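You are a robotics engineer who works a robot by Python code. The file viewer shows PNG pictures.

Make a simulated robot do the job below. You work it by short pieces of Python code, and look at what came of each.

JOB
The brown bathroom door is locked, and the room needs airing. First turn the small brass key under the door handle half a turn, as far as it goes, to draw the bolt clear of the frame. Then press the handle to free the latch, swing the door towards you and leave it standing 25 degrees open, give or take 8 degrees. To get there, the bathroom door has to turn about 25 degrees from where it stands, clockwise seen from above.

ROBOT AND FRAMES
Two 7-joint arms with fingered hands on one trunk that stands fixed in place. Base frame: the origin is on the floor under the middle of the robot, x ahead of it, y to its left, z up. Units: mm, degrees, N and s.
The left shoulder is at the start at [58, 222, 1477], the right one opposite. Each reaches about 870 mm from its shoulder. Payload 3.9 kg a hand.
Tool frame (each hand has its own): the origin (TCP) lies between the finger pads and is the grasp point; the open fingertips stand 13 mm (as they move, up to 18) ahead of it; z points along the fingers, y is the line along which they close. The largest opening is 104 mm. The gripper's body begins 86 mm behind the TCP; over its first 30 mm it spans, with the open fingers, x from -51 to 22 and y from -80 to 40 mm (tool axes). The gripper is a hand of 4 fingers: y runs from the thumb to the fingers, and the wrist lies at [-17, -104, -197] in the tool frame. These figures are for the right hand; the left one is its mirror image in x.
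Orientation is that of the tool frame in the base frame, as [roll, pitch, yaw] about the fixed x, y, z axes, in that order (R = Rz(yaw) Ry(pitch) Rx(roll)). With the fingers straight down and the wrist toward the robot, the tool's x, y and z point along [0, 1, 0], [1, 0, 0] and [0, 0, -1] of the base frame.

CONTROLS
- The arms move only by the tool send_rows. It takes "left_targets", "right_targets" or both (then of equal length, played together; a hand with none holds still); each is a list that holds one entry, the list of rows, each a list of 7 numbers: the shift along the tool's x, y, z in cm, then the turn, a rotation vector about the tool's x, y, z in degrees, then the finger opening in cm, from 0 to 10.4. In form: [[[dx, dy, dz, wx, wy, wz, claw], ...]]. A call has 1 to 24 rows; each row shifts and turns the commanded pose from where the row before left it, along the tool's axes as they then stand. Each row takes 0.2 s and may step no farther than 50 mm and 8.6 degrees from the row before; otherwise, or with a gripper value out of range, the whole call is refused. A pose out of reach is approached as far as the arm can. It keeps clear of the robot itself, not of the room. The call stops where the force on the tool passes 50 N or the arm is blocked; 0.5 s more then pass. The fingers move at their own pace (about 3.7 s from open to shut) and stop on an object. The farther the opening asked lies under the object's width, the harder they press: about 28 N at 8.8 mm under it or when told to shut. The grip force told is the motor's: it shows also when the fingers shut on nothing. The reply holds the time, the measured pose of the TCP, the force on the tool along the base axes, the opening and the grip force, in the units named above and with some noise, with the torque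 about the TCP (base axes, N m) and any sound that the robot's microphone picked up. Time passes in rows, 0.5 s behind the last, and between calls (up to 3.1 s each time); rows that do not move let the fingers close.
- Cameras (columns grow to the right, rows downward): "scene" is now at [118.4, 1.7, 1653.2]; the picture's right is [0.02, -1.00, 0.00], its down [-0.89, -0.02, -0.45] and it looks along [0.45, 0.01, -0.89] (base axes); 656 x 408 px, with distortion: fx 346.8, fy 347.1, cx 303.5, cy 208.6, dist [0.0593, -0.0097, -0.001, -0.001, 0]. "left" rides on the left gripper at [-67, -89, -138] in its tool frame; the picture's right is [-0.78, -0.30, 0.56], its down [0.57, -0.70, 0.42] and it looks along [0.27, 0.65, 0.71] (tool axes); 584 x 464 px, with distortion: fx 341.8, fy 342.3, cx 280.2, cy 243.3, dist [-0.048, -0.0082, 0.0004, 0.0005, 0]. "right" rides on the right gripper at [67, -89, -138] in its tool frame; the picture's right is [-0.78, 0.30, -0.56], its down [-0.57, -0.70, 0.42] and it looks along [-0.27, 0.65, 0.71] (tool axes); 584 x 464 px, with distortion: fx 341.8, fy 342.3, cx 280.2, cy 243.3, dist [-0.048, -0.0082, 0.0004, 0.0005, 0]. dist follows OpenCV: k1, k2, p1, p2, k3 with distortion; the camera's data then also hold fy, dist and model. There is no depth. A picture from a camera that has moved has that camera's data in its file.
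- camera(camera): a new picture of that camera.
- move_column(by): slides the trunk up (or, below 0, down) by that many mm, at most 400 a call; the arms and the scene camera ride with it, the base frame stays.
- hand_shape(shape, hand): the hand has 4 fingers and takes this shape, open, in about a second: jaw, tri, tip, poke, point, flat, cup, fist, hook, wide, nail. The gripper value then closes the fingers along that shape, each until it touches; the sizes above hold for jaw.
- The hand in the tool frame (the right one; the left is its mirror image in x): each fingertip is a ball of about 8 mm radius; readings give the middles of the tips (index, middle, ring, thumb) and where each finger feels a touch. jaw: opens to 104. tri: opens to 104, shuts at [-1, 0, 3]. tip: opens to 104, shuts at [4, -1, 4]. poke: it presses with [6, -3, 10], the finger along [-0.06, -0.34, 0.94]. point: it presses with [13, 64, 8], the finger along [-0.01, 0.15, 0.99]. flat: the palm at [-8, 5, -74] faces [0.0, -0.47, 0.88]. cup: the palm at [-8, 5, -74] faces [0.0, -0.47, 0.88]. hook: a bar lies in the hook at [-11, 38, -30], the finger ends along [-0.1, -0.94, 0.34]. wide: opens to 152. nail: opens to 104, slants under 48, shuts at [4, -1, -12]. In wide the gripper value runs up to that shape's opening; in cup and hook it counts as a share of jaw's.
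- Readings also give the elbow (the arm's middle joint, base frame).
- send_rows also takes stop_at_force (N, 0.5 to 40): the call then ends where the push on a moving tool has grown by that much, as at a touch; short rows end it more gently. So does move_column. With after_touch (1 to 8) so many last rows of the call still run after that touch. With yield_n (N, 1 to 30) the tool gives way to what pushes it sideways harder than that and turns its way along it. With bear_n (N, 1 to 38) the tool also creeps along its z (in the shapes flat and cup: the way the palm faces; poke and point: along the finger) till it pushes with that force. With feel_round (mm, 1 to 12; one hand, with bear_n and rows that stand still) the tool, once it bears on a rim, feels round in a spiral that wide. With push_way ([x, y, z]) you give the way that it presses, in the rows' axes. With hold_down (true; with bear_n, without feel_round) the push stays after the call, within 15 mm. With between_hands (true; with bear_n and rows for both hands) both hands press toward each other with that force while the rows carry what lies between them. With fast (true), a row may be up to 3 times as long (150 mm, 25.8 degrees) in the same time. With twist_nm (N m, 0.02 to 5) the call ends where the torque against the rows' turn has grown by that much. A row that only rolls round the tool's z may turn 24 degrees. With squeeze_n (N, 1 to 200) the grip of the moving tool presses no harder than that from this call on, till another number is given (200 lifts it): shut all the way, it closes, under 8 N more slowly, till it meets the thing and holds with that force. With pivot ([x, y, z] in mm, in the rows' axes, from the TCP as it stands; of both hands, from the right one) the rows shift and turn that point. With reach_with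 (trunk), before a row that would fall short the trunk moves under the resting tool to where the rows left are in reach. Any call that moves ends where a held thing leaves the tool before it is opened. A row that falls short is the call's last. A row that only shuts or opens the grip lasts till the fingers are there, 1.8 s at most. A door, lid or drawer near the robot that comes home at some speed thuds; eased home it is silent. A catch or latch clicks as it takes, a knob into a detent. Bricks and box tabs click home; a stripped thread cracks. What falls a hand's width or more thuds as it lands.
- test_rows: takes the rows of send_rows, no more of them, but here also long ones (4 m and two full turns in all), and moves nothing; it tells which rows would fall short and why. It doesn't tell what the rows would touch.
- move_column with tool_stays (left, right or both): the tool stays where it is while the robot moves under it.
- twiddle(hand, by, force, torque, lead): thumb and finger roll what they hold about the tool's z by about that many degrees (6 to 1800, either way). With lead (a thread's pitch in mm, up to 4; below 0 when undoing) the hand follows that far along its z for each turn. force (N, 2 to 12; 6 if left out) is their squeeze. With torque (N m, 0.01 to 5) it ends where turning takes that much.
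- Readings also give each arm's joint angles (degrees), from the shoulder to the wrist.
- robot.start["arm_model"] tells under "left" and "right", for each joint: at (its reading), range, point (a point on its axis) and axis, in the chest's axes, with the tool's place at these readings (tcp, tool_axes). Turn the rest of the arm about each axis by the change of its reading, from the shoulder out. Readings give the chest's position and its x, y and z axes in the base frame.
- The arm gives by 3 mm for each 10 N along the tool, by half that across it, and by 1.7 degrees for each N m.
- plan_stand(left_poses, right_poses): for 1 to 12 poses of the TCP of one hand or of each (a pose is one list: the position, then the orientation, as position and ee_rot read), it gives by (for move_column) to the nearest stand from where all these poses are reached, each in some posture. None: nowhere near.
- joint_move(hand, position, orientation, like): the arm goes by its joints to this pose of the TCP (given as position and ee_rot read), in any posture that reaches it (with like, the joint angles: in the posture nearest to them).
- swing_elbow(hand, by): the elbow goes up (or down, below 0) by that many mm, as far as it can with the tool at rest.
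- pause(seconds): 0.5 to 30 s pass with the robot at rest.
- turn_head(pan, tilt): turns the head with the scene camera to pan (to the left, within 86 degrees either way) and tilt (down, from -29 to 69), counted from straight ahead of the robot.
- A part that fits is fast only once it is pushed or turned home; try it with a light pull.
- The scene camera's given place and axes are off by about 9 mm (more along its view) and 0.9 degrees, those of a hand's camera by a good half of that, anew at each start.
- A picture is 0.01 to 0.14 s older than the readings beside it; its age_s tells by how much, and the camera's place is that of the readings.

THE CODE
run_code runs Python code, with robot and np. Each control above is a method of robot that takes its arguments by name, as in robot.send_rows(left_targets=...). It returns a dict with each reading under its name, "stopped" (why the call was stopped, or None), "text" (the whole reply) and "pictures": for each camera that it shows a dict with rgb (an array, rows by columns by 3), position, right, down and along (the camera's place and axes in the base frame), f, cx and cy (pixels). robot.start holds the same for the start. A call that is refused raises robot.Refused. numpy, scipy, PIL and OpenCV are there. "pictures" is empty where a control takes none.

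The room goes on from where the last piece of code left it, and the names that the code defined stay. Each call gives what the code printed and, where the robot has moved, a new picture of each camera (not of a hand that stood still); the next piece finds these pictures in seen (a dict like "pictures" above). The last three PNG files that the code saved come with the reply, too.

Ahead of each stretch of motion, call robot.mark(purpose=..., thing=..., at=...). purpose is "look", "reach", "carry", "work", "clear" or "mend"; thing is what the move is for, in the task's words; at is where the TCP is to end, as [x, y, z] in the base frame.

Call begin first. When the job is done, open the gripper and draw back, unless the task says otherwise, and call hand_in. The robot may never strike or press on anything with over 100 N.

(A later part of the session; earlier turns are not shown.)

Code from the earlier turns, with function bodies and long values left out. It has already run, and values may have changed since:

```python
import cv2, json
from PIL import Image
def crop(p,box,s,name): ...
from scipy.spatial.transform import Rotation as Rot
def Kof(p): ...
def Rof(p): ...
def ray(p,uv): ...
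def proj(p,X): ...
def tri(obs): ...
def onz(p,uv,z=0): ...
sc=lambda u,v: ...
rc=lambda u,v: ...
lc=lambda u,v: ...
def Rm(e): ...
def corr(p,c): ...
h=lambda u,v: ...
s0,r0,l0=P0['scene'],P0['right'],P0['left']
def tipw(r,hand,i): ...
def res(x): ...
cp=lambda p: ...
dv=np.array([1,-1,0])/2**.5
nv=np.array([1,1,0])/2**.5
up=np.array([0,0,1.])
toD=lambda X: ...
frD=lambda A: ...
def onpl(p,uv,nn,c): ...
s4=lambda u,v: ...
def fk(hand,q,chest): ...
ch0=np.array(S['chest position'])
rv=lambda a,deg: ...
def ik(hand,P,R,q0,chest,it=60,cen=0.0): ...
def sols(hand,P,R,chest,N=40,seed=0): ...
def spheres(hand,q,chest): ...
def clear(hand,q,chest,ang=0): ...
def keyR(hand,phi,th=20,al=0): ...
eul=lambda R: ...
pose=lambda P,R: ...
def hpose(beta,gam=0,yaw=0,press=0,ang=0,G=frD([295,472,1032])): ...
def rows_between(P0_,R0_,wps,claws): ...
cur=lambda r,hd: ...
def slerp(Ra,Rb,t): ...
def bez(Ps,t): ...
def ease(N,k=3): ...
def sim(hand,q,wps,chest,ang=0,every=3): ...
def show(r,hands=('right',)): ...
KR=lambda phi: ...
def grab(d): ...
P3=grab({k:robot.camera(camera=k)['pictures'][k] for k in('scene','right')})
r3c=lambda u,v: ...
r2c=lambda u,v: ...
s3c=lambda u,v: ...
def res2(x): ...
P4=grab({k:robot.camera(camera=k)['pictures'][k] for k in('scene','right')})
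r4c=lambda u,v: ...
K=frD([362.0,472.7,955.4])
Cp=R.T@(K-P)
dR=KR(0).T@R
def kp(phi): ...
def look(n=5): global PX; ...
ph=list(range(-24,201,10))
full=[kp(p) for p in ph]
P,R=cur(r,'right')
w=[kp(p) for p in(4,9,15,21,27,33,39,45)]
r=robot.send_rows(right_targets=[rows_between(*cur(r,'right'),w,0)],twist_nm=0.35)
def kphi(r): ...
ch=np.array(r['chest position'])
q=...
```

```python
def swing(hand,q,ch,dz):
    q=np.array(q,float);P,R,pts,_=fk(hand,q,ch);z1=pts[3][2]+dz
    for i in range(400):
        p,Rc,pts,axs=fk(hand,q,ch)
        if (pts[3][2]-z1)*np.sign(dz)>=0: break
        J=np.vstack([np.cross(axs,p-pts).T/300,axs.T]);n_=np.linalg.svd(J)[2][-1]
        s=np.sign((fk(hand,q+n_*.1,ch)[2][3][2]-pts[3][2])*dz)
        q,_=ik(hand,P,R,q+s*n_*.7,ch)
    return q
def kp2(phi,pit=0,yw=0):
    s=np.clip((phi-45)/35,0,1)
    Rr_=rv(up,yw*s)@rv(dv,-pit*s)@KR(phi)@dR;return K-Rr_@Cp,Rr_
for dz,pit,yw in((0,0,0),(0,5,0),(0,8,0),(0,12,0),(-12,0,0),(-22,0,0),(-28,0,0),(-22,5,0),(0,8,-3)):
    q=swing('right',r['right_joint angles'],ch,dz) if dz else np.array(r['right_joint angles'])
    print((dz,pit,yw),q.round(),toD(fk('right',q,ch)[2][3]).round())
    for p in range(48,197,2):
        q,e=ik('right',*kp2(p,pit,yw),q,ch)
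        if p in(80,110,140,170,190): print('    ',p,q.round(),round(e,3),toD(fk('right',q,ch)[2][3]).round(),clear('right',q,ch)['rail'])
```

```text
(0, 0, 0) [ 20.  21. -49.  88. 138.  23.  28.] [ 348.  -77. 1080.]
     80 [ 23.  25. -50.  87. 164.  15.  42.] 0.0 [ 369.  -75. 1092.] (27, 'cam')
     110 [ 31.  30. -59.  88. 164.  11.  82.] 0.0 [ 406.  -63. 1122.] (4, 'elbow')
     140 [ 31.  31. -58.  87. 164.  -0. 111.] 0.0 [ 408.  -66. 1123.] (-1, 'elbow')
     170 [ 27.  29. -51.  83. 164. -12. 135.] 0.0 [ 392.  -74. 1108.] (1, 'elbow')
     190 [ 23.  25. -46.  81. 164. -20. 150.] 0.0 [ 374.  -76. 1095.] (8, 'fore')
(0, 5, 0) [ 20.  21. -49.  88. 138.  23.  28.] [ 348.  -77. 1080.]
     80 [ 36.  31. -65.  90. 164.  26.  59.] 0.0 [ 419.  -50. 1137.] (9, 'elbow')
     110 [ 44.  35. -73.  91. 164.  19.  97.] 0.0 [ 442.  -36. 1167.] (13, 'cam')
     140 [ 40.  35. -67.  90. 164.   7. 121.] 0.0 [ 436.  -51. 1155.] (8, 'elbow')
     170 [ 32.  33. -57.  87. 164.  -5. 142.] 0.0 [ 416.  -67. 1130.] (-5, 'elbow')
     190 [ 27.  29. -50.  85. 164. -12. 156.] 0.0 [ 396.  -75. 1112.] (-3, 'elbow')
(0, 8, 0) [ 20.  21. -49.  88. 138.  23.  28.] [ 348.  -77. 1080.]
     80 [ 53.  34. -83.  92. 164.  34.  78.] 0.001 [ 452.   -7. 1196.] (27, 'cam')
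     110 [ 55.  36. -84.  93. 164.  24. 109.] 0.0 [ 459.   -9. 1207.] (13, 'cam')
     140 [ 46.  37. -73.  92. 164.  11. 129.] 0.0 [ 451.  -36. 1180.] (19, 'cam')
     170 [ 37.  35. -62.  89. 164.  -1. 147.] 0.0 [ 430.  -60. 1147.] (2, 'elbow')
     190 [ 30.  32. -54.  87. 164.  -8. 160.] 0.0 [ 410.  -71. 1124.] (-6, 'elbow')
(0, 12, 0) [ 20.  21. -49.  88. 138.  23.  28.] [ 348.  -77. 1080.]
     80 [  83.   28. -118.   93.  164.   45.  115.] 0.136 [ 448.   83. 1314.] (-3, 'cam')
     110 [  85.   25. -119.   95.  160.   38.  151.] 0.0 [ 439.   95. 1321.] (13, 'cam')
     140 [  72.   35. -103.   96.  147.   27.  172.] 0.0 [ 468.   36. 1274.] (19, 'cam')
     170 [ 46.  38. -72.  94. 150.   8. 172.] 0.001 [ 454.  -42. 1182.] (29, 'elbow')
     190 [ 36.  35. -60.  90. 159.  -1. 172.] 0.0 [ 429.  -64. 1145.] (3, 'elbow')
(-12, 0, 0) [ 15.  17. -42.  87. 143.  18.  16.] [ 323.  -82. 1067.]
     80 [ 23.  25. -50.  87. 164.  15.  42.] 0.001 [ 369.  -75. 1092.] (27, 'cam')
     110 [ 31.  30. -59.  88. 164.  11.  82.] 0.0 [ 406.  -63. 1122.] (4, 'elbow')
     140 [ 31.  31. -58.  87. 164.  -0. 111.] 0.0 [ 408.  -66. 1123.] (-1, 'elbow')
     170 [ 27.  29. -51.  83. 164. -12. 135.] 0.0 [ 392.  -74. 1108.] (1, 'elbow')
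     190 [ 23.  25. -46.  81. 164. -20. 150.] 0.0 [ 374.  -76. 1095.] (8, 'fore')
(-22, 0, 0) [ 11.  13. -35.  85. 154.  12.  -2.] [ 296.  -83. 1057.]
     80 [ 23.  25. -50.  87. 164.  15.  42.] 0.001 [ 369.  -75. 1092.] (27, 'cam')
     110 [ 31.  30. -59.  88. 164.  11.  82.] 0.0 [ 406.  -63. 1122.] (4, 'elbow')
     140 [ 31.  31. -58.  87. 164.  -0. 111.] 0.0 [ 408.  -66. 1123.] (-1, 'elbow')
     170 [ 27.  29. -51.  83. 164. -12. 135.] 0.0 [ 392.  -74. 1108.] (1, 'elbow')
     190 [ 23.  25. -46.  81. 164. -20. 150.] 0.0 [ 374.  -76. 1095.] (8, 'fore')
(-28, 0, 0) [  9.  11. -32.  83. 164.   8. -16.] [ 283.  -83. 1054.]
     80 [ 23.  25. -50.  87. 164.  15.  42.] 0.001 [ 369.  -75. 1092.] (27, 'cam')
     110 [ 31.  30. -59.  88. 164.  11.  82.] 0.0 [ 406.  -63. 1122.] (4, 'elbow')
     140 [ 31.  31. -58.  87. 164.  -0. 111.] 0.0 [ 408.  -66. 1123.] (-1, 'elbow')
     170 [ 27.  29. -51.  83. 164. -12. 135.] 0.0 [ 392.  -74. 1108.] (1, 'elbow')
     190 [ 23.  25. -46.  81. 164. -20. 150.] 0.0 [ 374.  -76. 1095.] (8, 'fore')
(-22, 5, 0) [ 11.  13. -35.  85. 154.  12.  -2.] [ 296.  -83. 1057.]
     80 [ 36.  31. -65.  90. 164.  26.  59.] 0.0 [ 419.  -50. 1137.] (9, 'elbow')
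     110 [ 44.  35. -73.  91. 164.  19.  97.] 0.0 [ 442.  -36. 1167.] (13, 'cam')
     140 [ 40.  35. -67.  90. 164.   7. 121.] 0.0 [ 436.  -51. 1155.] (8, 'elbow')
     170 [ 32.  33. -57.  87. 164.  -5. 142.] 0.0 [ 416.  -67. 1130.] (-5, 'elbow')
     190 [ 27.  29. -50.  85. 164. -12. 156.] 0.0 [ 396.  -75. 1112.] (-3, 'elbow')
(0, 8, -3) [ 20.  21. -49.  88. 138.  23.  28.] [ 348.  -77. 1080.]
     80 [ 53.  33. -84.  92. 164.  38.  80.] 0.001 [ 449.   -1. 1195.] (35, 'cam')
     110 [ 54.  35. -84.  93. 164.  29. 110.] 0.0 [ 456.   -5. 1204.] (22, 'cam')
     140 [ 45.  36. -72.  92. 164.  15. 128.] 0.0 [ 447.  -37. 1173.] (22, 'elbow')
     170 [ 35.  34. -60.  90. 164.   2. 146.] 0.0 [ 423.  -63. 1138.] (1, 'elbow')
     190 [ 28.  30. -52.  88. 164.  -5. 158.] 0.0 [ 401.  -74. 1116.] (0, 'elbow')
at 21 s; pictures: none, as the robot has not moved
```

```python
for pit,yw,tz in((-5,0,0),(-8,0,0),(-12,0,0),(-8,-2,0),(-10,-2,0),(0,0,30)):
    ch2=ch+[0,0,tz];q=np.array(r['right_joint angles'])
    print((pit,yw,tz))
    for p in range(46,201,2):
        q,e=ik('right',*kp2(p,pit,yw),q,ch2)
        if p in(60,80,110,140,170,186,200): print('    ',p,q.round(),round(e,3),toD(fk('right',q,ch2)[2][3]).round(),clear('right',q,ch2)['rail'])
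```

```text
(-5, 0, 0)
     60 [ 18.  20. -47.  87. 143.  17.  36.] 0.0 [ 340.  -78. 1076.] (45, 'cam')
     80 [ 18.  20. -45.  85. 153.   9.  46.] 0.0 [ 341.  -79. 1076.] (27, 'cam')
     110 [ 24.  25. -51.  84. 164.   2.  72.] 0.0 [ 373.  -73. 1095.] (13, 'cam')
     140 [ 25.  27. -51.  82. 164.  -8. 103.] 0.0 [ 381.  -73. 1101.] (12, 'elbow')
     170 [ 23.  24. -46.  79. 164. -20. 128.] 0.0 [ 370.  -74. 1093.] (13, 'fore')
     186 [ 21.  22. -42.  77. 164. -26. 141.] 0.0 [ 358.  -73. 1086.] (6, 'fore')
     200 [ 19.  20. -39.  74. 164. -31. 152.] 0.0 [ 347.  -71. 1080.] (1, 'fore')
(-8, 0, 0)
     60 [ 17.  19. -45.  86. 140.  15.  37.] 0.0 [ 331.  -79. 1071.] (45, 'cam')
     80 [ 15.  16. -41.  83. 146.   4.  48.] 0.0 [ 319.  -79. 1066.] (27, 'cam')
     110 [ 21.  22. -47.  81. 164.  -3.  67.] 0.0 [ 356.  -75. 1084.] (13, 'cam')
     140 [ 23.  24. -48.  80. 164. -13.  99.] 0.0 [ 367.  -73. 1091.] (19, 'cam')
     170 [ 21.  22. -44.  76. 164. -25. 125.] 0.0 [ 358.  -71. 1086.] (11, 'fore')
     186 [ 20.  20. -40.  73. 164. -31. 138.] 0.0 [ 348.  -69. 1081.] (4, 'fore')
     200 [ 19.  17. -37.  71. 164. -36. 150.] 0.0 [ 337.  -66. 1076.] (-1, 'fore')
(-12, 0, 0)
     60 [ 14.  16. -43.  86. 134.  12.  39.] 0.0 [ 317.  -80. 1065.] (45, 'cam')
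     80 [ 10.  10. -34.  80. 136.  -4.  49.] 0.0 [ 284.  -75. 1055.] (27, 'cam')
     110 [ 17.  17. -41.  79. 153.  -9.  71.] 0.0 [ 329.  -75. 1071.] (13, 'cam')
     140 [ 20.  20. -44.  75. 164. -19.  94.] 0.0 [ 350.  -70. 1081.] (19, 'cam')
     170 [ 20.  19. -41.  71. 164. -31. 121.] 0.0 [ 344.  -65. 1079.] (8, 'fore')
     186 [ 19.  17. -38.  69. 164. -38. 135.] 0.0 [ 336.  -61. 1076.] (1, 'fore')
     200 [ 19.  14. -35.  66. 164. -43. 147.] 0.0 [ 327.  -56. 1072.] (-3, 'fore')
(-8, -2, 0)
     60 [ 16.  18. -45.  87. 139.  16.  37.] 0.0 [ 327.  -79. 1070.] (48, 'cam')
     80 [ 13.  15. -40.  83. 143.   5.  48.] 0.0 [ 308.  -79. 1062.] (33, 'cam')
     110 [ 19.  21. -45.  81. 163.  -2.  66.] 0.0 [ 345.  -76. 1078.] (19, 'cam')
     140 [ 21.  23. -46.  80. 164. -11.  97.] 0.0 [ 359.  -75. 1086.] (25, 'cam')
     170 [ 20.  21. -42.  77. 164. -23. 123.] 0.0 [ 350.  -73. 1081.] (17, 'fore')
     186 [ 19.  19. -39.  74. 164. -29. 137.] 0.0 [ 341.  -71. 1077.] (10, 'fore')
     200 [ 17.  16. -36.  72. 164. -34. 148.] 0.0 [ 330.  -68. 1072.] (6, 'fore')
(-10, -2, 0)
     60 [ 15.  17. -44.  86. 136.  15.  38.] 0.0 [ 321.  -79. 1067.] (48, 'cam')
     80 [ 11.  11. -36.  82. 138.   1.  49.] 0.0 [ 291.  -78. 1056.] (33, 'cam')
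     110 [ 17.  18. -42.  81. 157.  -4.  68.] 0.0 [ 333.  -77. 1072.] (19, 'cam')
     140 [ 20.  21. -44.  78. 164. -15.  94.] 0.0 [ 350.  -74. 1081.] (25, 'cam')
     170 [ 19.  19. -41.  74. 164. -26. 121.] 0.0 [ 343.  -71. 1078.] (16, 'fore')
     186 [ 18.  17. -38.  72. 164. -33. 135.] 0.0 [ 334.  -67. 1074.] (9, 'fore')
     200 [ 17.  15. -35.  69. 164. -38. 146.] 0.0 [ 325.  -63. 1070.] (5, 'fore')
(0, 0, 30)
     60 [ 18.  18. -47.  82. 140.  16.  37.] 0.0 [ 333.  -72. 1103.] (45, 'cam')
     80 [ 21.  21. -49.  81. 156.  12.  46.] 0.0 [ 353.  -69. 1113.] (27, 'cam')
     110 [ 28.  26. -56.  81. 164.   5.  76.] 0.0 [ 384.  -62. 1134.] (13, 'cam')
     140 [ 28.  27. -55.  80. 164.  -5. 106.] 0.0 [ 389.  -62. 1138.] (14, 'elbow')
     170 [ 25.  25. -50.  76. 164. -17. 131.] 0.0 [ 376.  -66. 1128.] (14, 'elbow')
     186 [ 23.  22. -46.  74. 164. -23. 143.] 0.0 [ 364.  -66. 1120.] (7, 'fore')
     200 [ 21.  20. -42.  72. 164. -28. 154.] 0.0 [ 352.  -66. 1113.] (2, 'fore')
at 21 s; pictures: none, as the robot has not moved
```

```python
def overlay(p,lines,box,s,name):
    im=Image.fromarray(np.array(p['rgb']).astype(np.uint8)).crop(box);im=np.array(im.resize((im.width*s,im.height*s),Image.BICUBIC))
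    im=np.clip(im*1.5,0,255).astype(np.uint8)
    for A,B,col in lines:
        X=np.linspace(A,B,30);uv=(proj(cp(p),X)+.5-box[:2])*s
        for u in uv:
            if abs(u).max()<5000: cv2.circle(im,(int(u[0]),int(u[1])),2,col,-1)
    Image.fromarray(im).save(name)
L=[(frD([467,380,1052]),frD([467,-20,1052]),(0,255,0)),(frD([457,335,1052]),frD([457,335,500]),(255,0,0)),(frD([457,15,1052]),frD([457,15,500]),(255,0,0))]
overlay(r0,[(frD([467,380,1052]),frD([467,180,1052]),(0,255,0)),L[1]],(80,160,380,464),3,'a.png')
overlay(P3['scene'],L,(340,150,656,408),3,'b.png')
overlay(l0,[L[1]],(440,0,584,260),3,'c.png')
```

```text
at 21 s; pictures: a.png, b.png, c.png
```

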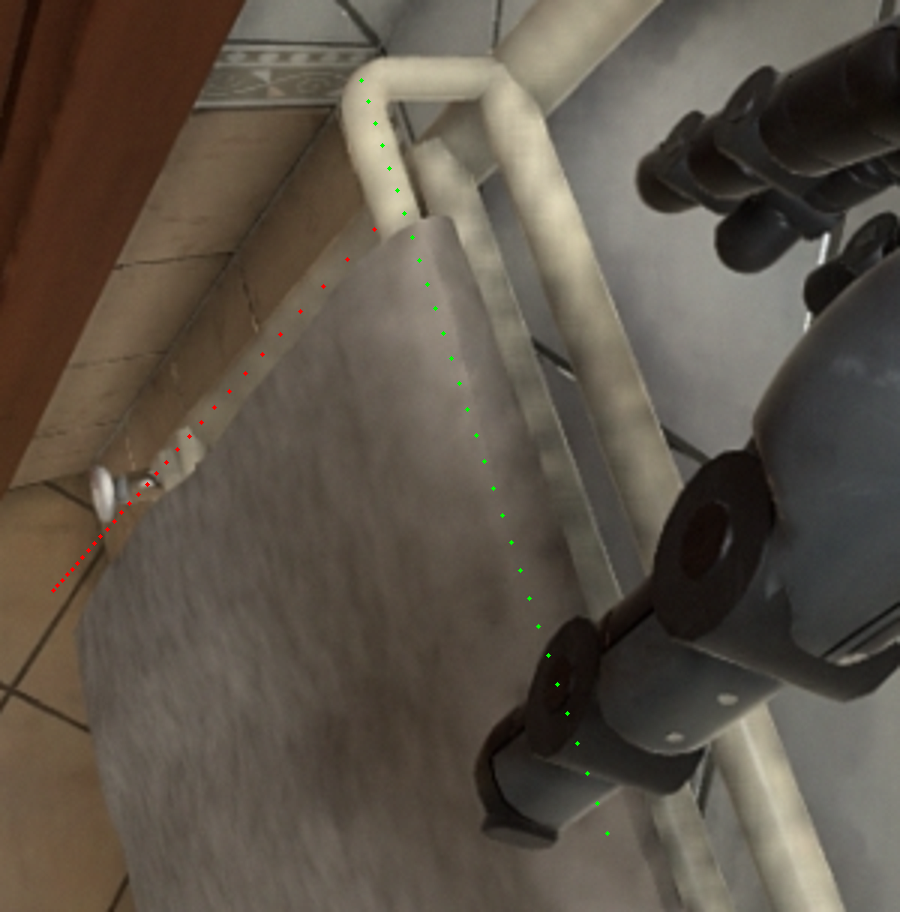

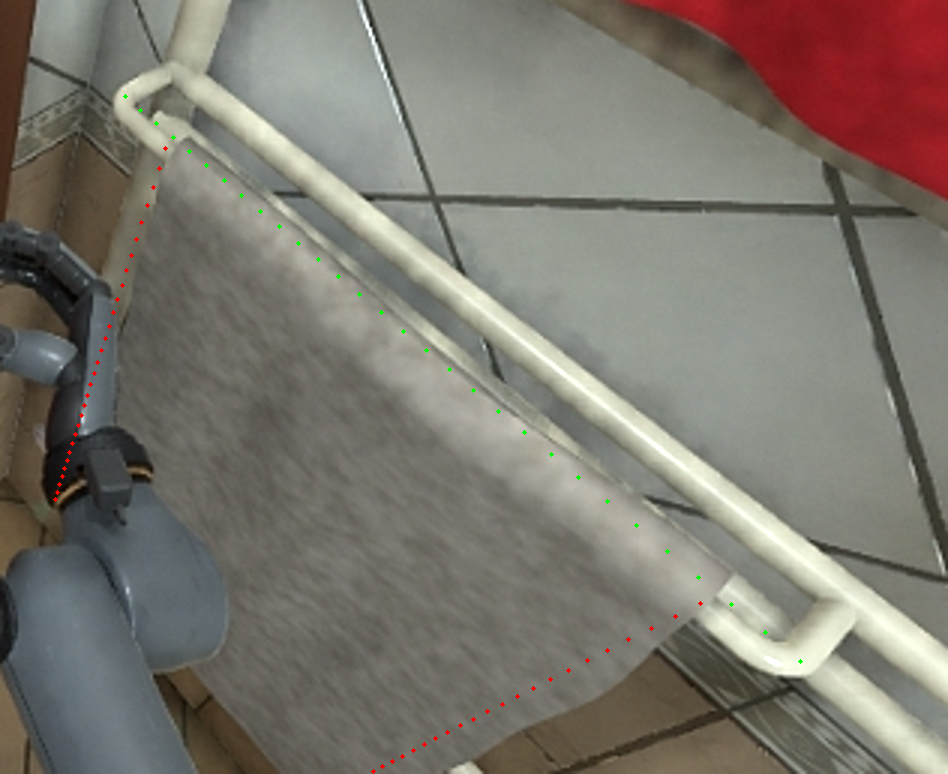

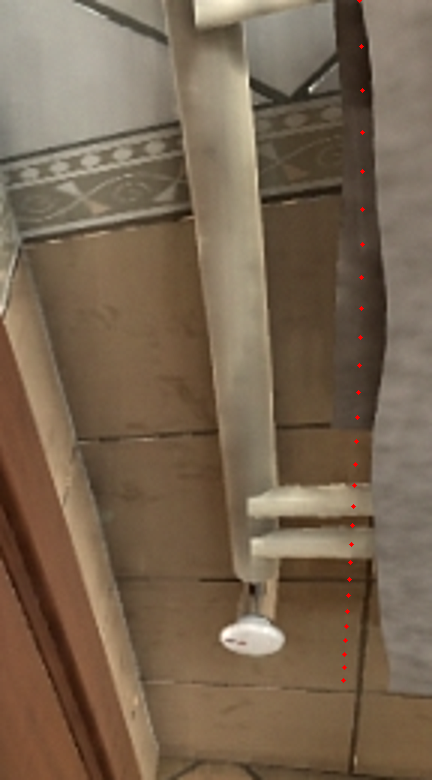

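```python
K=frD([362.7,472.7,955.6])
kq=lambda p:kp2(p,-9,-3)
w=[kq(p) for p in np.arange(50,131,5)]
rows=rows_between(*cur(r,'right'),w,0)
t=robot.test_rows(right_targets=[rows])['text'];print(t);assert 'every row' in t
r=robot.send_rows(right_targets=[rows],twist_nm=0.35);show(r);print(kphi(r))
print(clear('right',r['right_joint angles'],np.array(r['chest position'])))
look()
```

```text
every row is in reach
right fingertips at the last pose, as now bent (base frame): [[595.0, 80.0, 945.0], [584.0, 89.0, 956.0], [572.0, 96.0, 970.0], [590.0, 72.0, 958.0]]
t 26.9 stopped None
right D [360.55 472.84 951.5 ] pos [589.3, 79.4, 951.5] rot [-58.9, 40.2, -44.9] 
 F(D) [ 0.35 -0.92  5.2 ] T(D) [-0.7   0.01  0.28] w 0.8 ff 28.3 
 q [18.0, 20.3, -44.3, 84.1, 141.6, -5.9, 105.4] elbow [ 343.23  -79.05 1072.3 ] 
 tips [[7.4, 2.9, 2.6], [-11.4, 5.1, 1.2], [-29.7, 1.0, 0.6], [-2.1, -15.3, 4.5]]
chest [0.7, -0.1, 1333.6] {'right_touch': [[6.8, -1.3, 6.1], [-11.0, 1.8, 8.6], None, [-1.5, -13.1, -7.2]], "right joints allow a turn about the tool's z of": [60.0, -110.0]}
130.5
{'rail': (21, 'cam'), 'red': (137, 'upper'), 'rad': (61, 'cam'), 'door': (89, 'hand')}
at 27 s; pictures: scene, right, b.png, c.png
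```

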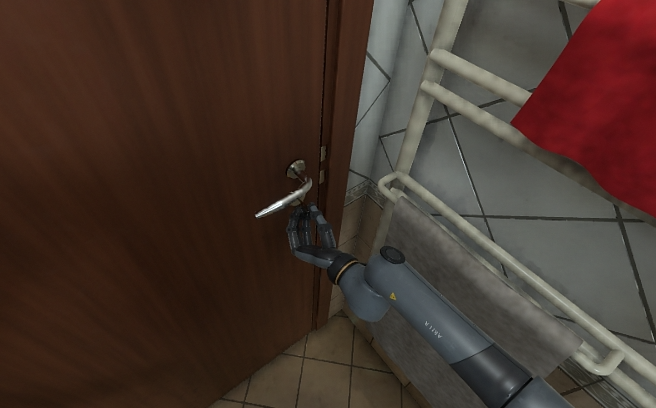

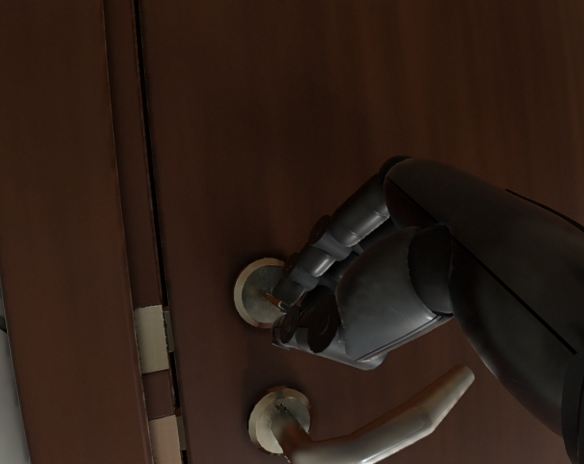

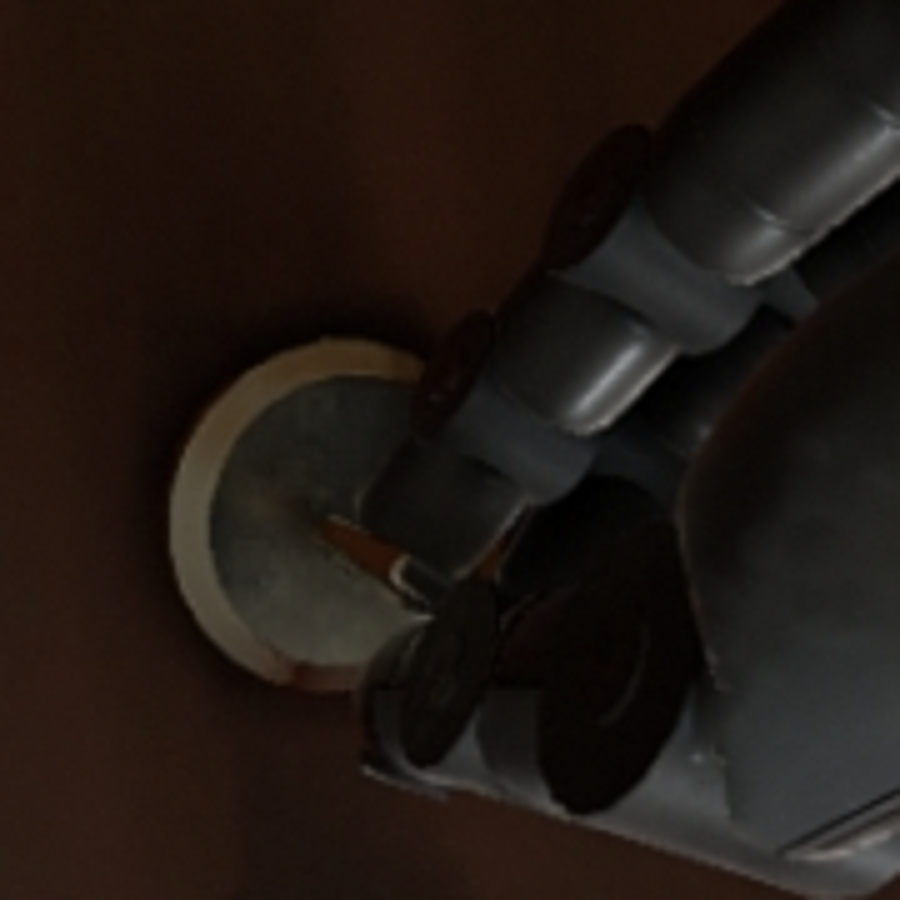

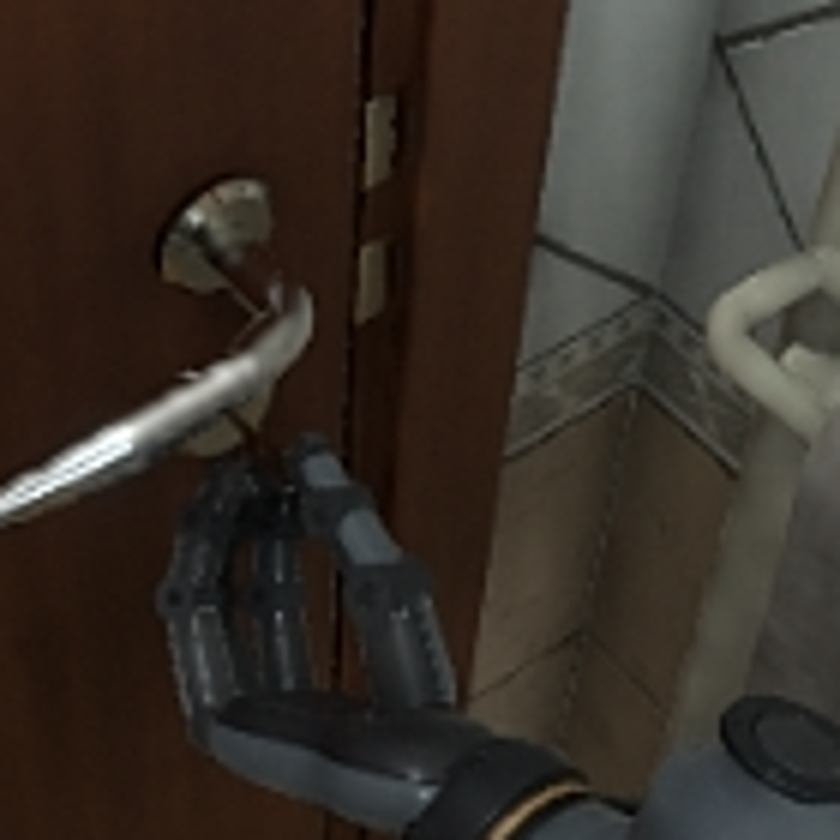

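```python
K=frD([362.7,472.7,956.2])
def kq(p):
    s=np.clip((p-130)/50,0,1);return kp2(p,-9+3*s,-3+1.5*s)
ph=list(np.arange(135,176,5))+list(np.arange(178,206,3))
w=[kq(p) for p in ph]
sim('right',r['right_joint angles'],w,ch)
rows=rows_between(*cur(r,'right'),w,0)
t=robot.test_rows(right_targets=[rows])['text'];print(t);assert 'every row' in t
r=robot.send_rows(right_targets=[rows],twist_nm=0.28);show(r);print(kphi(r))
print(clear('right',r['right_joint angles'],np.array(r['chest position'])))
look()
```

```text
2 [360. 471. 954.] [ 18.  21. -43.  83. 148. -12. 114.] 0.001 {'rail': (28, 'cam'), 'red': (136, 'upper'), 'rad': (68, 'cam'), 'door': (90, 'hand')}
5 [359. 471. 955.] [ 19.  21. -42.  81. 154. -17. 123.] 0.001 {'rail': (28, 'fore'), 'red': (132, 'upper'), 'rad': (68, 'fore'), 'door': (92, 'hand')}
8 [359. 471. 955.] [ 20.  21. -42.  78. 160. -22. 132.] 0.001 {'rail': (16, 'fore'), 'red': (129, 'upper'), 'rad': (56, 'fore'), 'door': (94, 'hand')}
11 [359. 471. 956.] [ 20.  21. -41.  77. 164. -26. 138.] 0.0 {'rail': (10, 'fore'), 'red': (129, 'upper'), 'rad': (50, 'fore'), 'door': (95, 'hand')}
14 [359. 471. 957.] [ 19.  19. -39.  75. 164. -29. 145.] 0.0 {'rail': (7, 'fore'), 'red': (134, 'upper'), 'rad': (47, 'fore'), 'door': (96, 'hand')}
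17 [359. 471. 957.] [ 18.  18. -37.  74. 164. -32. 152.] 0.0 {'rail': (4, 'fore'), 'red': (141, 'upper'), 'rad': (44, 'fore'), 'door': (97, 'hand')}
18 [359. 471. 957.] [ 18.  17. -36.  73. 164. -33. 154.] 0.0 {'rail': (4, 'fore'), 'red': (143, 'upper'), 'rad': (44, 'fore'), 'door': (98, 'hand')}
every row is in reach
right fingertips at the last pose, as now bent (base frame): [[586.0, 84.0, 952.0], [587.0, 78.0, 969.0], [591.0, 66.0, 984.0], [594.0, 66.0, 952.0]]
t 30.4 stopped stopped in row 14 (right hand): the torque grew by the amount asked; the commanded pose is now the measured one
right D [358.43 469.73 957.7 ] pos [585.6, 78.7, 957.7] rot [69.0, 80.1, 89.5] 
 F(D) [ 1.56 -0.14  1.7 ] T(D) [-0.23 -0.33  0.54] w 1.6 ff 28.0 
 q [15.0, 16.7, -34.2, 79.3, 145.3, -28.8, 152.6] elbow [ 325.13  -77.64 1068.7 ] 
 tips [[7.4, 2.9, 2.6], [-11.2, 5.6, 1.8], [-29.7, 1.0, 0.6], [-1.1, -13.1, 3.5]]
chest [-0.0, -0.7, 1332.5] {'right_touch': [[6.1, -0.7, 5.1], [-12.5, 2.9, 9.4], None, [-0.5, -11.2, -7.8]], "right joints allow a turn about the tool's z of": [60.0, -60.0], 'stopped in row 14 (right hand)': 'the torque grew by the amount asked; the commanded pose is now the measured one'}
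187.5
{'rail': (14, 'fore'), 'red': (151, 'upper'), 'rad': (54, 'fore'), 'door': (99, 'hand')}
at 30 s; pictures: scene, right, b.png, c.png
```

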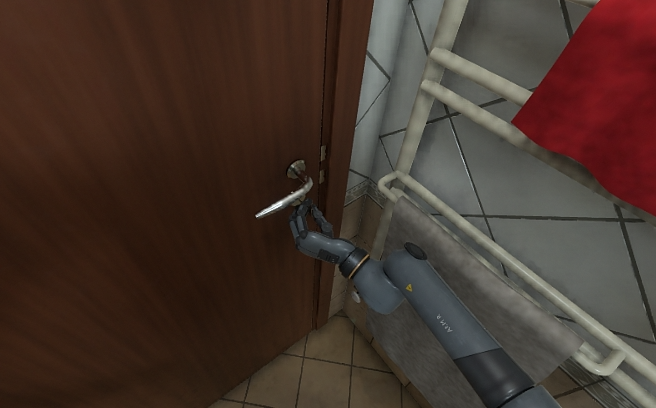

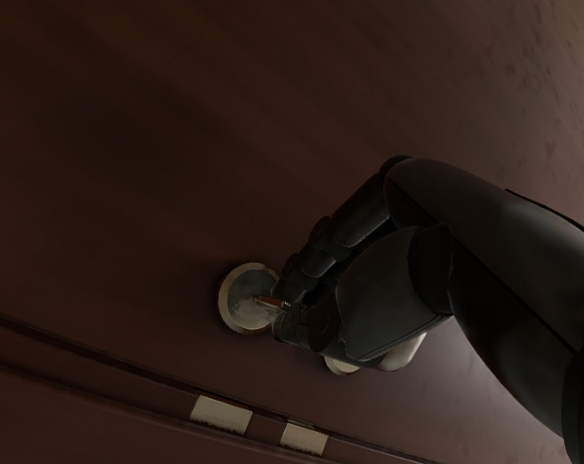

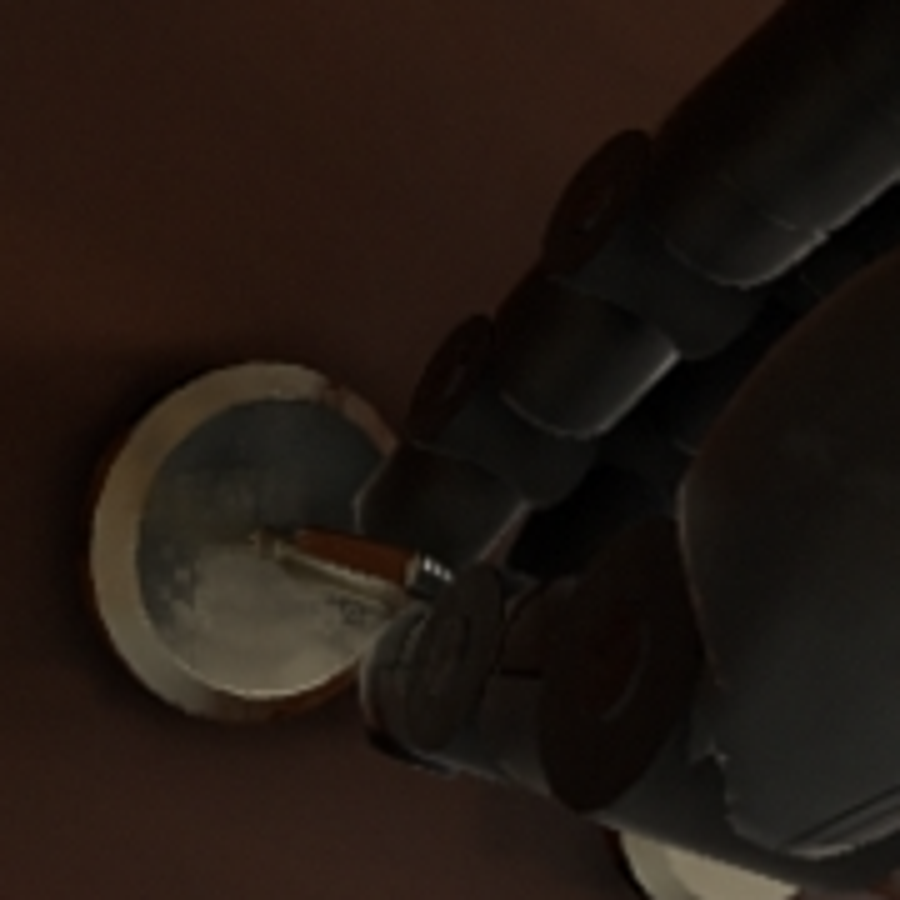

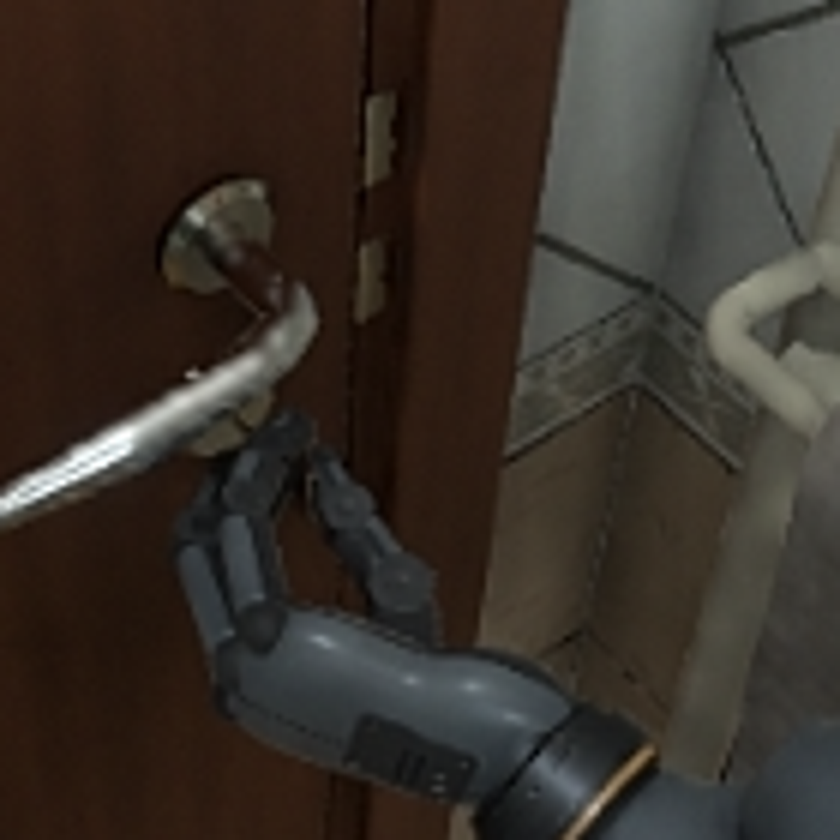

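```python
P5=PX;r5=r
overlay(P5['right'],[(frD([363,459,942.5]),frD([363,459,969]),(0,255,0)),(frD([363,459,942.5]),frD([363,486,942.5]),(255,0,0))],(200,230,340,370),6,'a.png')
c_=lambda o:[(cp(p),uv) for p,uv in o]
kink=tri(c_([(P3['right'],(20+285/4-.5,200+548/4-.5)),r2c(205,720),(P4['right'],(64,373)),s3c(310,368),lc(435,560)]));print(toD(kink[0]),kink[1])
for uv in[(505,160),(440,270),(360,410),(285,545),(225,710),(165,870),(232,520),(338,570),(122,860),(208,882)]:
    print(uv,toD(onpl(cp(P3['right']),(20+uv[0]/4-.5,200+uv[1]/4-.5),nv,466)))
for uv,z in[((195,400),1039),((100,440),1039),((5,452),1038),((5,390),1038),((5,513),1038)]:
    print(uv,toD(onz(cp(r0),rc(*uv)[1],z)))
for uv,z in[((470,250),1039),((400,322),1038),((310,368),1036),((230,412),1028),((160,452),1019)]:
    print(uv,toD(onz(cp(P3['scene']),s3c(*uv)[1],z)))
```

```text
[ 291.56  463.1  1032.34] [[-0.3, -2.0], [-2.4, -2.4], [3.4, -7.5], [-1.1, 2.0], [0.4, 1.3]]
(505, 160) [ 360.18  466.   1039.13]
(440, 270) [ 338.66  466.   1037.05]
(360, 410) [ 313.42  466.   1034.35]
(285, 545) [ 290.9  466.  1031.8]
(225, 710) [ 267.11  466.   1025.29]
(165, 870) [ 245.02  466.   1019.73]
(232, 520) [ 290.36  466.   1040.33]
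(338, 570) [ 291.44  466.   1023.11]
(122, 860) [ 243.76  466.   1025.55]
(208, 882) [ 246.03  466.   1013.66]
(195, 400) [ 362.87  475.79 1039.  ]
(100, 440) [ 349.61  465.59 1039.  ]
(5, 452) [ 337.53  462.43 1038.  ]
(5, 390) [ 338.13  474.44 1038.  ]
(5, 513) [ 336.92  451.05 1038.  ]
(470, 250) [ 362.74  472.32 1039.  ]
(400, 322) [ 327.03  460.98 1038.  ]
(310, 368) [ 294.35  463.26 1036.  ]
(230, 412) [ 267.69  468.74 1028.  ]
(160, 452) [ 244.76  474.46 1019.  ]
at 30 s; pictures: a.png
```

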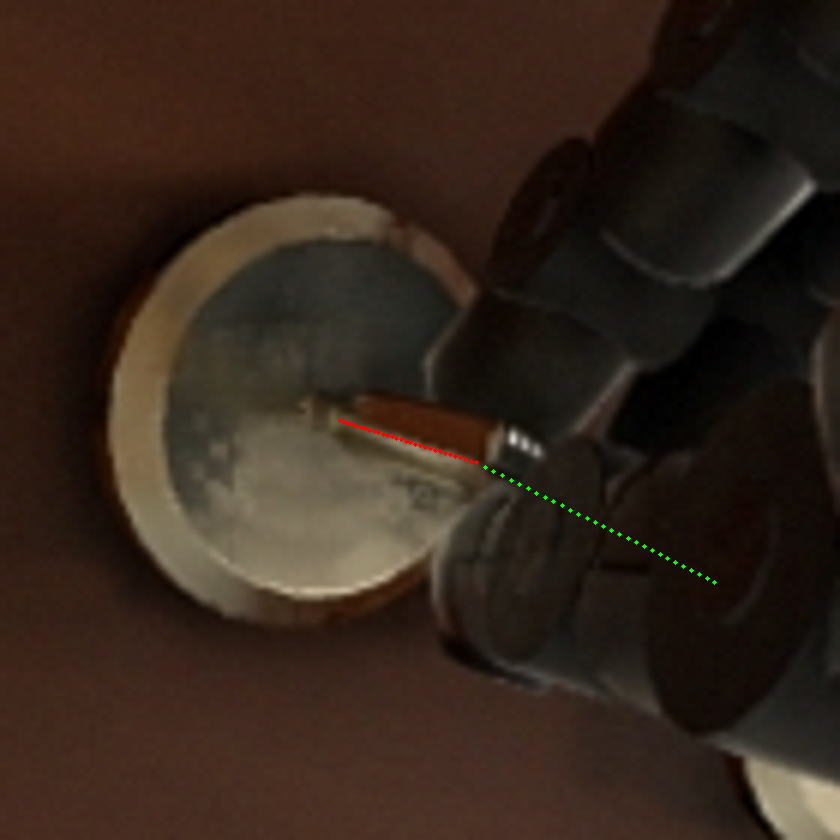

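```python
HG=np.array([-375,519.]);HW=frD([HG[0],HG[1],0]);SP=frD([362.5,461,1039.3]);G=frD([294,461,1033])
def hp(beta,gam=0,press=0,ang=0,dep=10,follow=1.):
    b=np.radians(beta);y=nv*np.sin(b)+up*np.cos(b);z=nv*np.cos(b)-up*np.sin(b)
    R=rv(nv,-6)@np.array([np.cross(y,z),y,z]).T@rv([0,1,0],gam)
    R=rv(nv,-press*follow)@R;P=SP+rv(nv,-press)@(G-SP)+R@[0,0,dep]
    B=rv(up,-ang);return HW+B@(P-HW),B@R
for dz in(0,-60):
 for beta,gam in((35,10),(45,10),(60,10)):
    c2=ch0+[0,0,dz];q,e=ik('right',*hp(beta,gam),[5,5,-35,90,0,-10,0],c2);print(dz,beta,gam)
    seq=[(p,0) for p in range(0,41,4)]+[(40,a) for a in range(1,5)]+[(40-4*i,4+i*.6) for i in range(1,11)]+[(0,a) for a in range(11,28)]
    for p,a in seq:
        q,e=ik('right',*hp(beta,gam,p,a),q,c2)
        if (p,a) in((0,0),(40,0),(0,11),(0,18),(0,26)):
            cl=clear('right',q,c2,a);pts=fk('right',q,c2)[2];print('   ',p,a,q.round(),round(e,3),pts[3].round(),pts[5].round(),cl['rail'],cl['door'])
```

```text
0 35 10
    0 0 [ 16.  13. -56.  70.  17.  23.   4.] 0.0 [ 170. -258. 1202.] [ 420.  -62. 1056.] (62, 'wrist') (78, 'hand')
    40 0 [ 14.   7. -51.  61.   3.  22. -27.] 0.001 [ 160. -233. 1196.] [ 416.  -58. 1038.] (68, 'wrist') (78, 'hand')
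    0 11 [-14.  18. -47.  95.  12.  19.  -9.] 0.001 [  16. -289. 1194.] [ 282. -110. 1056.] (126, 'wrist') (78, 'hand')
    0 18 [-31.  19. -45. 103.   8.  24. -15.] 0.001 [ -72. -285. 1223.] [ 190. -126. 1056.] (175, 'hand') (78, 'hand')
    0 26 [-48.  19. -46. 107.   6.  35. -22.] 0.001 [-147. -273. 1276.] [  83. -131. 1056.] (224, 'hand') (78, 'hand')
0 45 10
    0 0 [ 15.  14. -54.  78.  18.   6.   4.] 0.0 [ 165. -265. 1201.] [ 422.  -55. 1092.] (71, 'wrist') (67, 'hand')
    40 0 [  7.   1. -44.  67.  -5.   8. -28.] 0.0 [ 128. -208. 1188.] [ 402.  -35. 1063.] (94, 'wrist') (67, 'hand')
    0 11 [-17.  15. -44. 101.   7.   3.  -6.] 0.0 [  -0. -275. 1195.] [ 285. -103. 1092.] (131, 'wrist') (67, 'hand')
    0 18 [-35.  14. -43. 109.   2.   8. -12.] 0.001 [ -92. -262. 1230.] [ 194. -120. 1092.] (173, 'hand') (67, 'hand')
    0 26 [-54.  14. -43. 113.  -1.  21. -18.] 0.001 [-170. -242. 1294.] [  88. -126. 1092.] (222, 'hand') (67, 'hand')
0 60 10
    0 0 [ 16.  13. -51.  84.  17. -17.   7.] 0.0 [ 170. -259. 1202.] [ 433.  -37. 1142.] (98, 'wrist') (50, 'hand')
    40 0 [  1. -11. -34.  67. -34.  -6. -15.] 0.0 [  99. -151. 1193.] [ 391.    5. 1098.] (129, 'wr2') (50, 'hand')
    0 11 [-16.  12. -44. 106.  -4. -19.   5.] 0.0 [   4. -263. 1192.] [ 299.  -87. 1142.] (141, 'hand') (50, 'hand')
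    0 18 [-37.  10. -43. 115. -14. -13.   3.] 0.0 [ -97. -241. 1230.] [ 210. -106. 1142.] (170, 'hand') (50, 'hand')
    0 26 [-61.   7. -42. 119. -21.   1.  -2.] 0.001 [-183. -197. 1312.] [ 106. -114. 1142.] (216, 'hand') (50, 'hand')
-60 35 10
    0 0 [ 14.  17. -53.  84.  18.  12.   3.] 0.0 [ 161. -280. 1142.] [ 420.  -62. 1056.] (62, 'wrist') (78, 'hand')
    40 0 [ 12.  12. -51.  77.  -0.  11. -23.] 0.001 [ 150. -260. 1135.] [ 416.  -58. 1038.] (68, 'wrist') (78, 'hand')
    0 11 [-17.  19. -46. 107.   9.   9.  -7.] 0.0 [  -3. -294. 1140.] [ 282. -110. 1056.] (126, 'wrist') (78, 'hand')
    0 18 [-36.  19. -45. 116.   4.  15. -14.] 0.001 [ -95. -285. 1177.] [ 190. -126. 1056.] (175, 'hand') (78, 'hand')
    0 26 [-55.  21. -46. 120.   1.  28. -21.] 0.001 [-173. -271. 1245.] [  83. -131. 1056.] (224, 'hand') (78, 'hand')
-60 45 10
    0 0 [ 13.  17. -51.  90.  16.  -4.   6.] 0.0 [ 159. -279. 1142.] [ 422.  -55. 1092.] (71, 'wrist') (67, 'hand')
    40 0 [  6.   6. -46.  81. -11.  -2. -20.] 0.0 [ 123. -231. 1127.] [ 402.  -35. 1063.] (95, 'wrist') (67, 'hand')
    0 11 [-19.  16. -44. 112.   2.  -6.  -2.] 0.0 [ -12. -280. 1139.] [ 285. -103. 1092.] (131, 'wrist') (67, 'hand')
    0 18 [-39.  15. -44. 121.  -5.   1.  -7.] 0.001 [-110. -262. 1182.] [ 194. -120. 1092.] (173, 'hand') (67, 'hand')
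    0 26 [-61.  15. -45. 125.  -9.  15. -14.] 0.001 [-192. -236. 1264.] [  88. -126. 1092.] (222, 'hand') (67, 'hand')
-60 60 10
    0 0 [ 16.  15. -49.  95.  16. -27.   9.] 0.0 [ 172. -269. 1144.] [ 433.  -37. 1142.] (99, 'wrist') (50, 'hand')
    40 0 [  5.   0. -45.  81. -32. -19.  -2.] 0.0 [ 118. -203. 1127.] [ 391.    5. 1098.] (129, 'wr2') (50, 'hand')
    0 11 [-15.  16. -46. 117.  -6. -29.  10.] 0.0 [   9. -278. 1133.] [ 299.  -87. 1142.] (141, 'hand') (50, 'hand')
    0 18 [-37.  14. -46. 125. -20. -22.  10.] 0.0 [ -98. -260. 1174.] [ 210. -106. 1142.] (170, 'hand') (50, 'hand')
    0 26 [-65.  10. -46. 129. -32.  -4.   6.] 0.0 [-199. -206. 1274.] [ 106. -114. 1142.] (216, 'hand') (50, 'hand')
at 30 s; pictures: none, as the robot has not moved
```

```python
BE,GA=42,8
Ph,Rh=hp(BE,GA);print(toD(Ph))
P,R=cur(r,'right');q0=np.array(r['right_joint angles']);ch=np.array(r['chest position'])
Pa=frD([335,395,955]);Ra=rv(up,-3)@R
wA=[(P,R)]*2+[(bez([P,P-45*nv,Pa],t),slerp(R,Ra,t)) for t in ease(6,2)]
qa=sim('right',q0,wA,ch)
Ppre=Ph-Rh[:,2]*70
qb,e=ik('right',Ppre,Rh,[5,10,-45,90,10,0,5],ch0);print(qb,toD(Ppre))
for t in np.linspace(0,1,13):
    q=qa+(qb-qa)*t;p,Rq,pts,_=fk('right',q,ch0);cl=clear('right',q,ch0)
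    print(q.round(),toD(p).round(),cl['rail'],cl['red'],max(toD(p+Rq@v)[1] for v in([10,35,4],[-32,35,0],[0,-35,3])).round())
```

```text
[ 293.31  468.36 1026.26]
2 [358. 461. 958.] [ 14.  18. -34.  81. 146. -28. 153.] 0.001 {'rail': (15, 'fore'), 'red': (152, 'upper'), 'rad': (55, 'fore'), 'door': (102, 'hand')}
5 [347. 414. 956.] [  5.  22. -34.  91. 147. -26. 150.] 0.0 {'rail': (32, 'fore'), 'red': (167, 'upper'), 'rad': (72, 'fore'), 'door': (147, 'hand')}
7 [335. 395. 955.] [  1.  23. -34.  95. 147. -25. 149.] 0.0 {'rail': (45, 'fore'), 'red': (176, 'upper'), 'rad': (85, 'fore'), 'door': (165, 'hand')}
[  5.16  21.63 -50.42  95.24  10.81   2.92   6.22] [ 298.15  416.85 1073.41]
[  1.  23. -34.  95. 147. -25. 149.] [ 333.  395. 1095.] (73, 'fore') (110, 'fore') 415.0
[  2.  23. -35.  95. 135. -23. 137.] [ 334.  395. 1082.] (64, 'cam') (114, 'elbow') 416.0
[  2.  23. -37.  95. 124. -21. 125.] [ 333.  395. 1073.] (36, 'cam') (116, 'elbow') 416.0
[  2.  23. -38.  95. 113. -18. 113.] [ 332.  396. 1068.] (18, 'cam') (119, 'elbow') 416.0
[  3.  23. -39.  95. 101. -16. 101.] [ 328.  397. 1065.] (15, 'cam') (121, 'elbow') 417.0
[  3.  23. -41.  95.  90. -14.  89.] [ 323.  398. 1062.] (38, 'cam') (123, 'elbow') 419.0
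[  3.  22. -42.  95.  79. -11.  77.] [ 318.  399. 1060.] (55, 'wrist') (114, 'cam') 422.0
[  4.  22. -44.  95.  67.  -9.  66.] [ 312.  400. 1058.] (51, 'wrist') (118, 'cam') 426.0
[  4.  22. -45.  95.  56.  -7.  54.] [ 308.  402. 1056.] (50, 'wrist') (128, 'elbow') 429.0
[  4.  22. -46.  95.  45.  -4.  42.] [ 305.  404. 1055.] (53, 'hand') (129, 'elbow') 433.0
[  5.  22. -48.  95.  33.  -2.  30.] [ 303.  408. 1057.] (61, 'wrist') (130, 'elbow') 436.0
[  5.  22. -49.  95.  22.   1.  18.] [ 301.  412. 1063.] (72, 'wrist') (127, 'wrist') 439.0
[  5.  22. -50.  95.  11.   3.   6.] [ 298.  417. 1073.] (87, 'wrist') (123, 'wrist') 444.0
at 30 s; pictures: none, as the robot has not moved
```

```python
Pa=frD([310,395,957])
wA=[(P,R)]*3+[(bez([P,P-50*nv+3*dv,Pa+15*dv,Pa],t),slerp(R,Ra,t)) for t in(.1,.25,.42,.6,.8,1)]
qa=sim('right',q0,wA,ch)
pa=fk('right',qa,ch)[0]
def jw(qa,qb,ts,ch): return [fk('right',qa+(qb-qa)*t,ch)[:2] for t in ts]
w=wA+jw(qa,qb,np.arange(1,16)/34,ch)
sim('right',q0,w,ch)
rows=rows_between(P,R,w,[3.0]*5+[4.6]*19)
print(np.abs(np.linalg.norm(np.array(rows)[:,3:6],axis=1)).max())
t=robot.test_rows(right_targets=[rows])['text'];print(t);assert 'every row' in t
robot.mark(purpose="clear",thing="small brass key",at=w[-1][0].tolist())
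r=robot.send_rows(right_targets=[rows]);show(r)
P6=grab({k:robot.camera(camera=k)['pictures'][k] for k in('scene','right')})
crop(P6['right'],(0,0,584,464),2,'a.png');crop(P6['scene'],(260,130,400,270),6,'c.png')
if not r['stopped']:
    robot.mark(purpose="reach",thing="door handle",at=Ph.tolist())
    r=robot.move_column(by=140);show(r)
```

```text
2 [358. 470. 958.] [ 15.  17. -34.  79. 145. -29. 153.] 0.0 {'rail': (14, 'fore'), 'red': (151, 'upper'), 'rad': (54, 'fore'), 'door': (93, 'hand')}
5 [346. 420. 957.] [  7.  22. -35.  90. 146. -27. 151.] 0.0 {'rail': (30, 'fore'), 'red': (164, 'upper'), 'rad': (70, 'fore'), 'door': (142, 'hand')}
8 [310. 395. 957.] [ -0.  22. -36.  97. 146. -23. 147.] 0.0 {'rail': (69, 'fore'), 'red': (182, 'upper'), 'rad': (109, 'fore'), 'door': (165, 'hand')}
2 [358. 470. 958.] [ 15.  17. -34.  79. 145. -29. 153.] 0.0 {'rail': (14, 'fore'), 'red': (151, 'upper'), 'rad': (54, 'fore'), 'door': (93, 'hand')}
5 [346. 420. 957.] [  7.  22. -35.  90. 146. -27. 151.] 0.0 {'rail': (30, 'fore'), 'red': (164, 'upper'), 'rad': (70, 'fore'), 'door': (142, 'hand')}
8 [310. 395. 957.] [ -0.  22. -36.  97. 146. -23. 147.] 0.0 {'rail': (69, 'fore'), 'red': (182, 'upper'), 'rad': (109, 'fore'), 'door': (165, 'hand')}
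11 [312. 395. 944.] [  0.  22. -37.  97. 136. -21. 134.] 0.0 {'rail': (75, 'fore'), 'red': (180, 'upper'), 'rad': (115, 'fore'), 'door': (164, 'hand')}
14 [314. 396. 936.] [  1.  23. -39.  97. 125. -18. 120.] 0.0 {'rail': (53, 'cam'), 'red': (177, 'upper'), 'rad': (93, 'cam'), 'door': (164, 'hand')}
17 [314. 396. 932.] [  3.  24. -41.  96. 115. -15. 107.] 0.0 {'rail': (34, 'cam'), 'red': (174, 'upper'), 'rad': (74, 'cam'), 'door': (163, 'hand')}
20 [312. 397. 929.] [  4.  25. -44.  96. 105. -11.  94.] 0.0 {'rail': (29, 'cam'), 'red': (170, 'upper'), 'rad': (69, 'cam'), 'door': (161, 'hand')}
23 [308. 399. 926.] [  7.  27. -48.  97.  93.  -5.  85.] 0.001 {'rail': (38, 'cam'), 'red': (160, 'upper'), 'rad': (78, 'cam'), 'door': (157, 'hand')}
8.148455028594933
every row is in reach
right fingertips at the last pose, as now bent (base frame): [[507.0, 66.0, 927.0], [494.0, 73.0, 916.0], [476.0, 81.0, 913.0], [492.0, 67.0, 937.0]]
t 36.6 stopped None
right D [307.52 398.88 926.7 ] pos [499.5, 64.6, 926.7] rot [-64.8, -23.6, -32.7] 
 F(D) [ 0.21  0.07 -0.9 ] T(D) [-0.   -0.03 -0.01] w 45.1 ff 0.0 
 q [6.9, 27.1, -49.2, 96.6, 92.9, -3.7, 85.3] elbow [ 321.88 -147.79 1069.6 ] 
 tips [[10.2, 29.8, 4.2], [-10.3, 31.2, 4.3], [-32.1, 31.0, -0.1], [0.9, -30.7, 1.9]]
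chest [-0.1, 0.0, 1332.1] {"right joints allow a turn about the tool's z of": [100.0, 0.0]}
t 38.9 stopped None
right D [ 306.74  399.37 1064.9 ] pos [499.3, 65.5, 1064.9] rot [-64.8, -23.4, -32.8] 
 F(D) [ 0.92 -0.49 -0.3 ] T(D) [0.01 0.06 0.01] w 45.1 ff 0.1 
 q [6.5, 26.7, -49.0, 96.6, 90.9, -3.8, 87.0] elbow [ 322.23 -144.32 1209.4 ] 
 tips [[10.2, 29.8, 4.2], [-10.3, 31.2, 4.3], [-32.1, 31.0, -0.1], [0.9, -30.7, 1.9]]
chest [-0.2, -0.0, 1473.4] {}
at 39 s; pictures: scene, right, left, a.png, c.png
```

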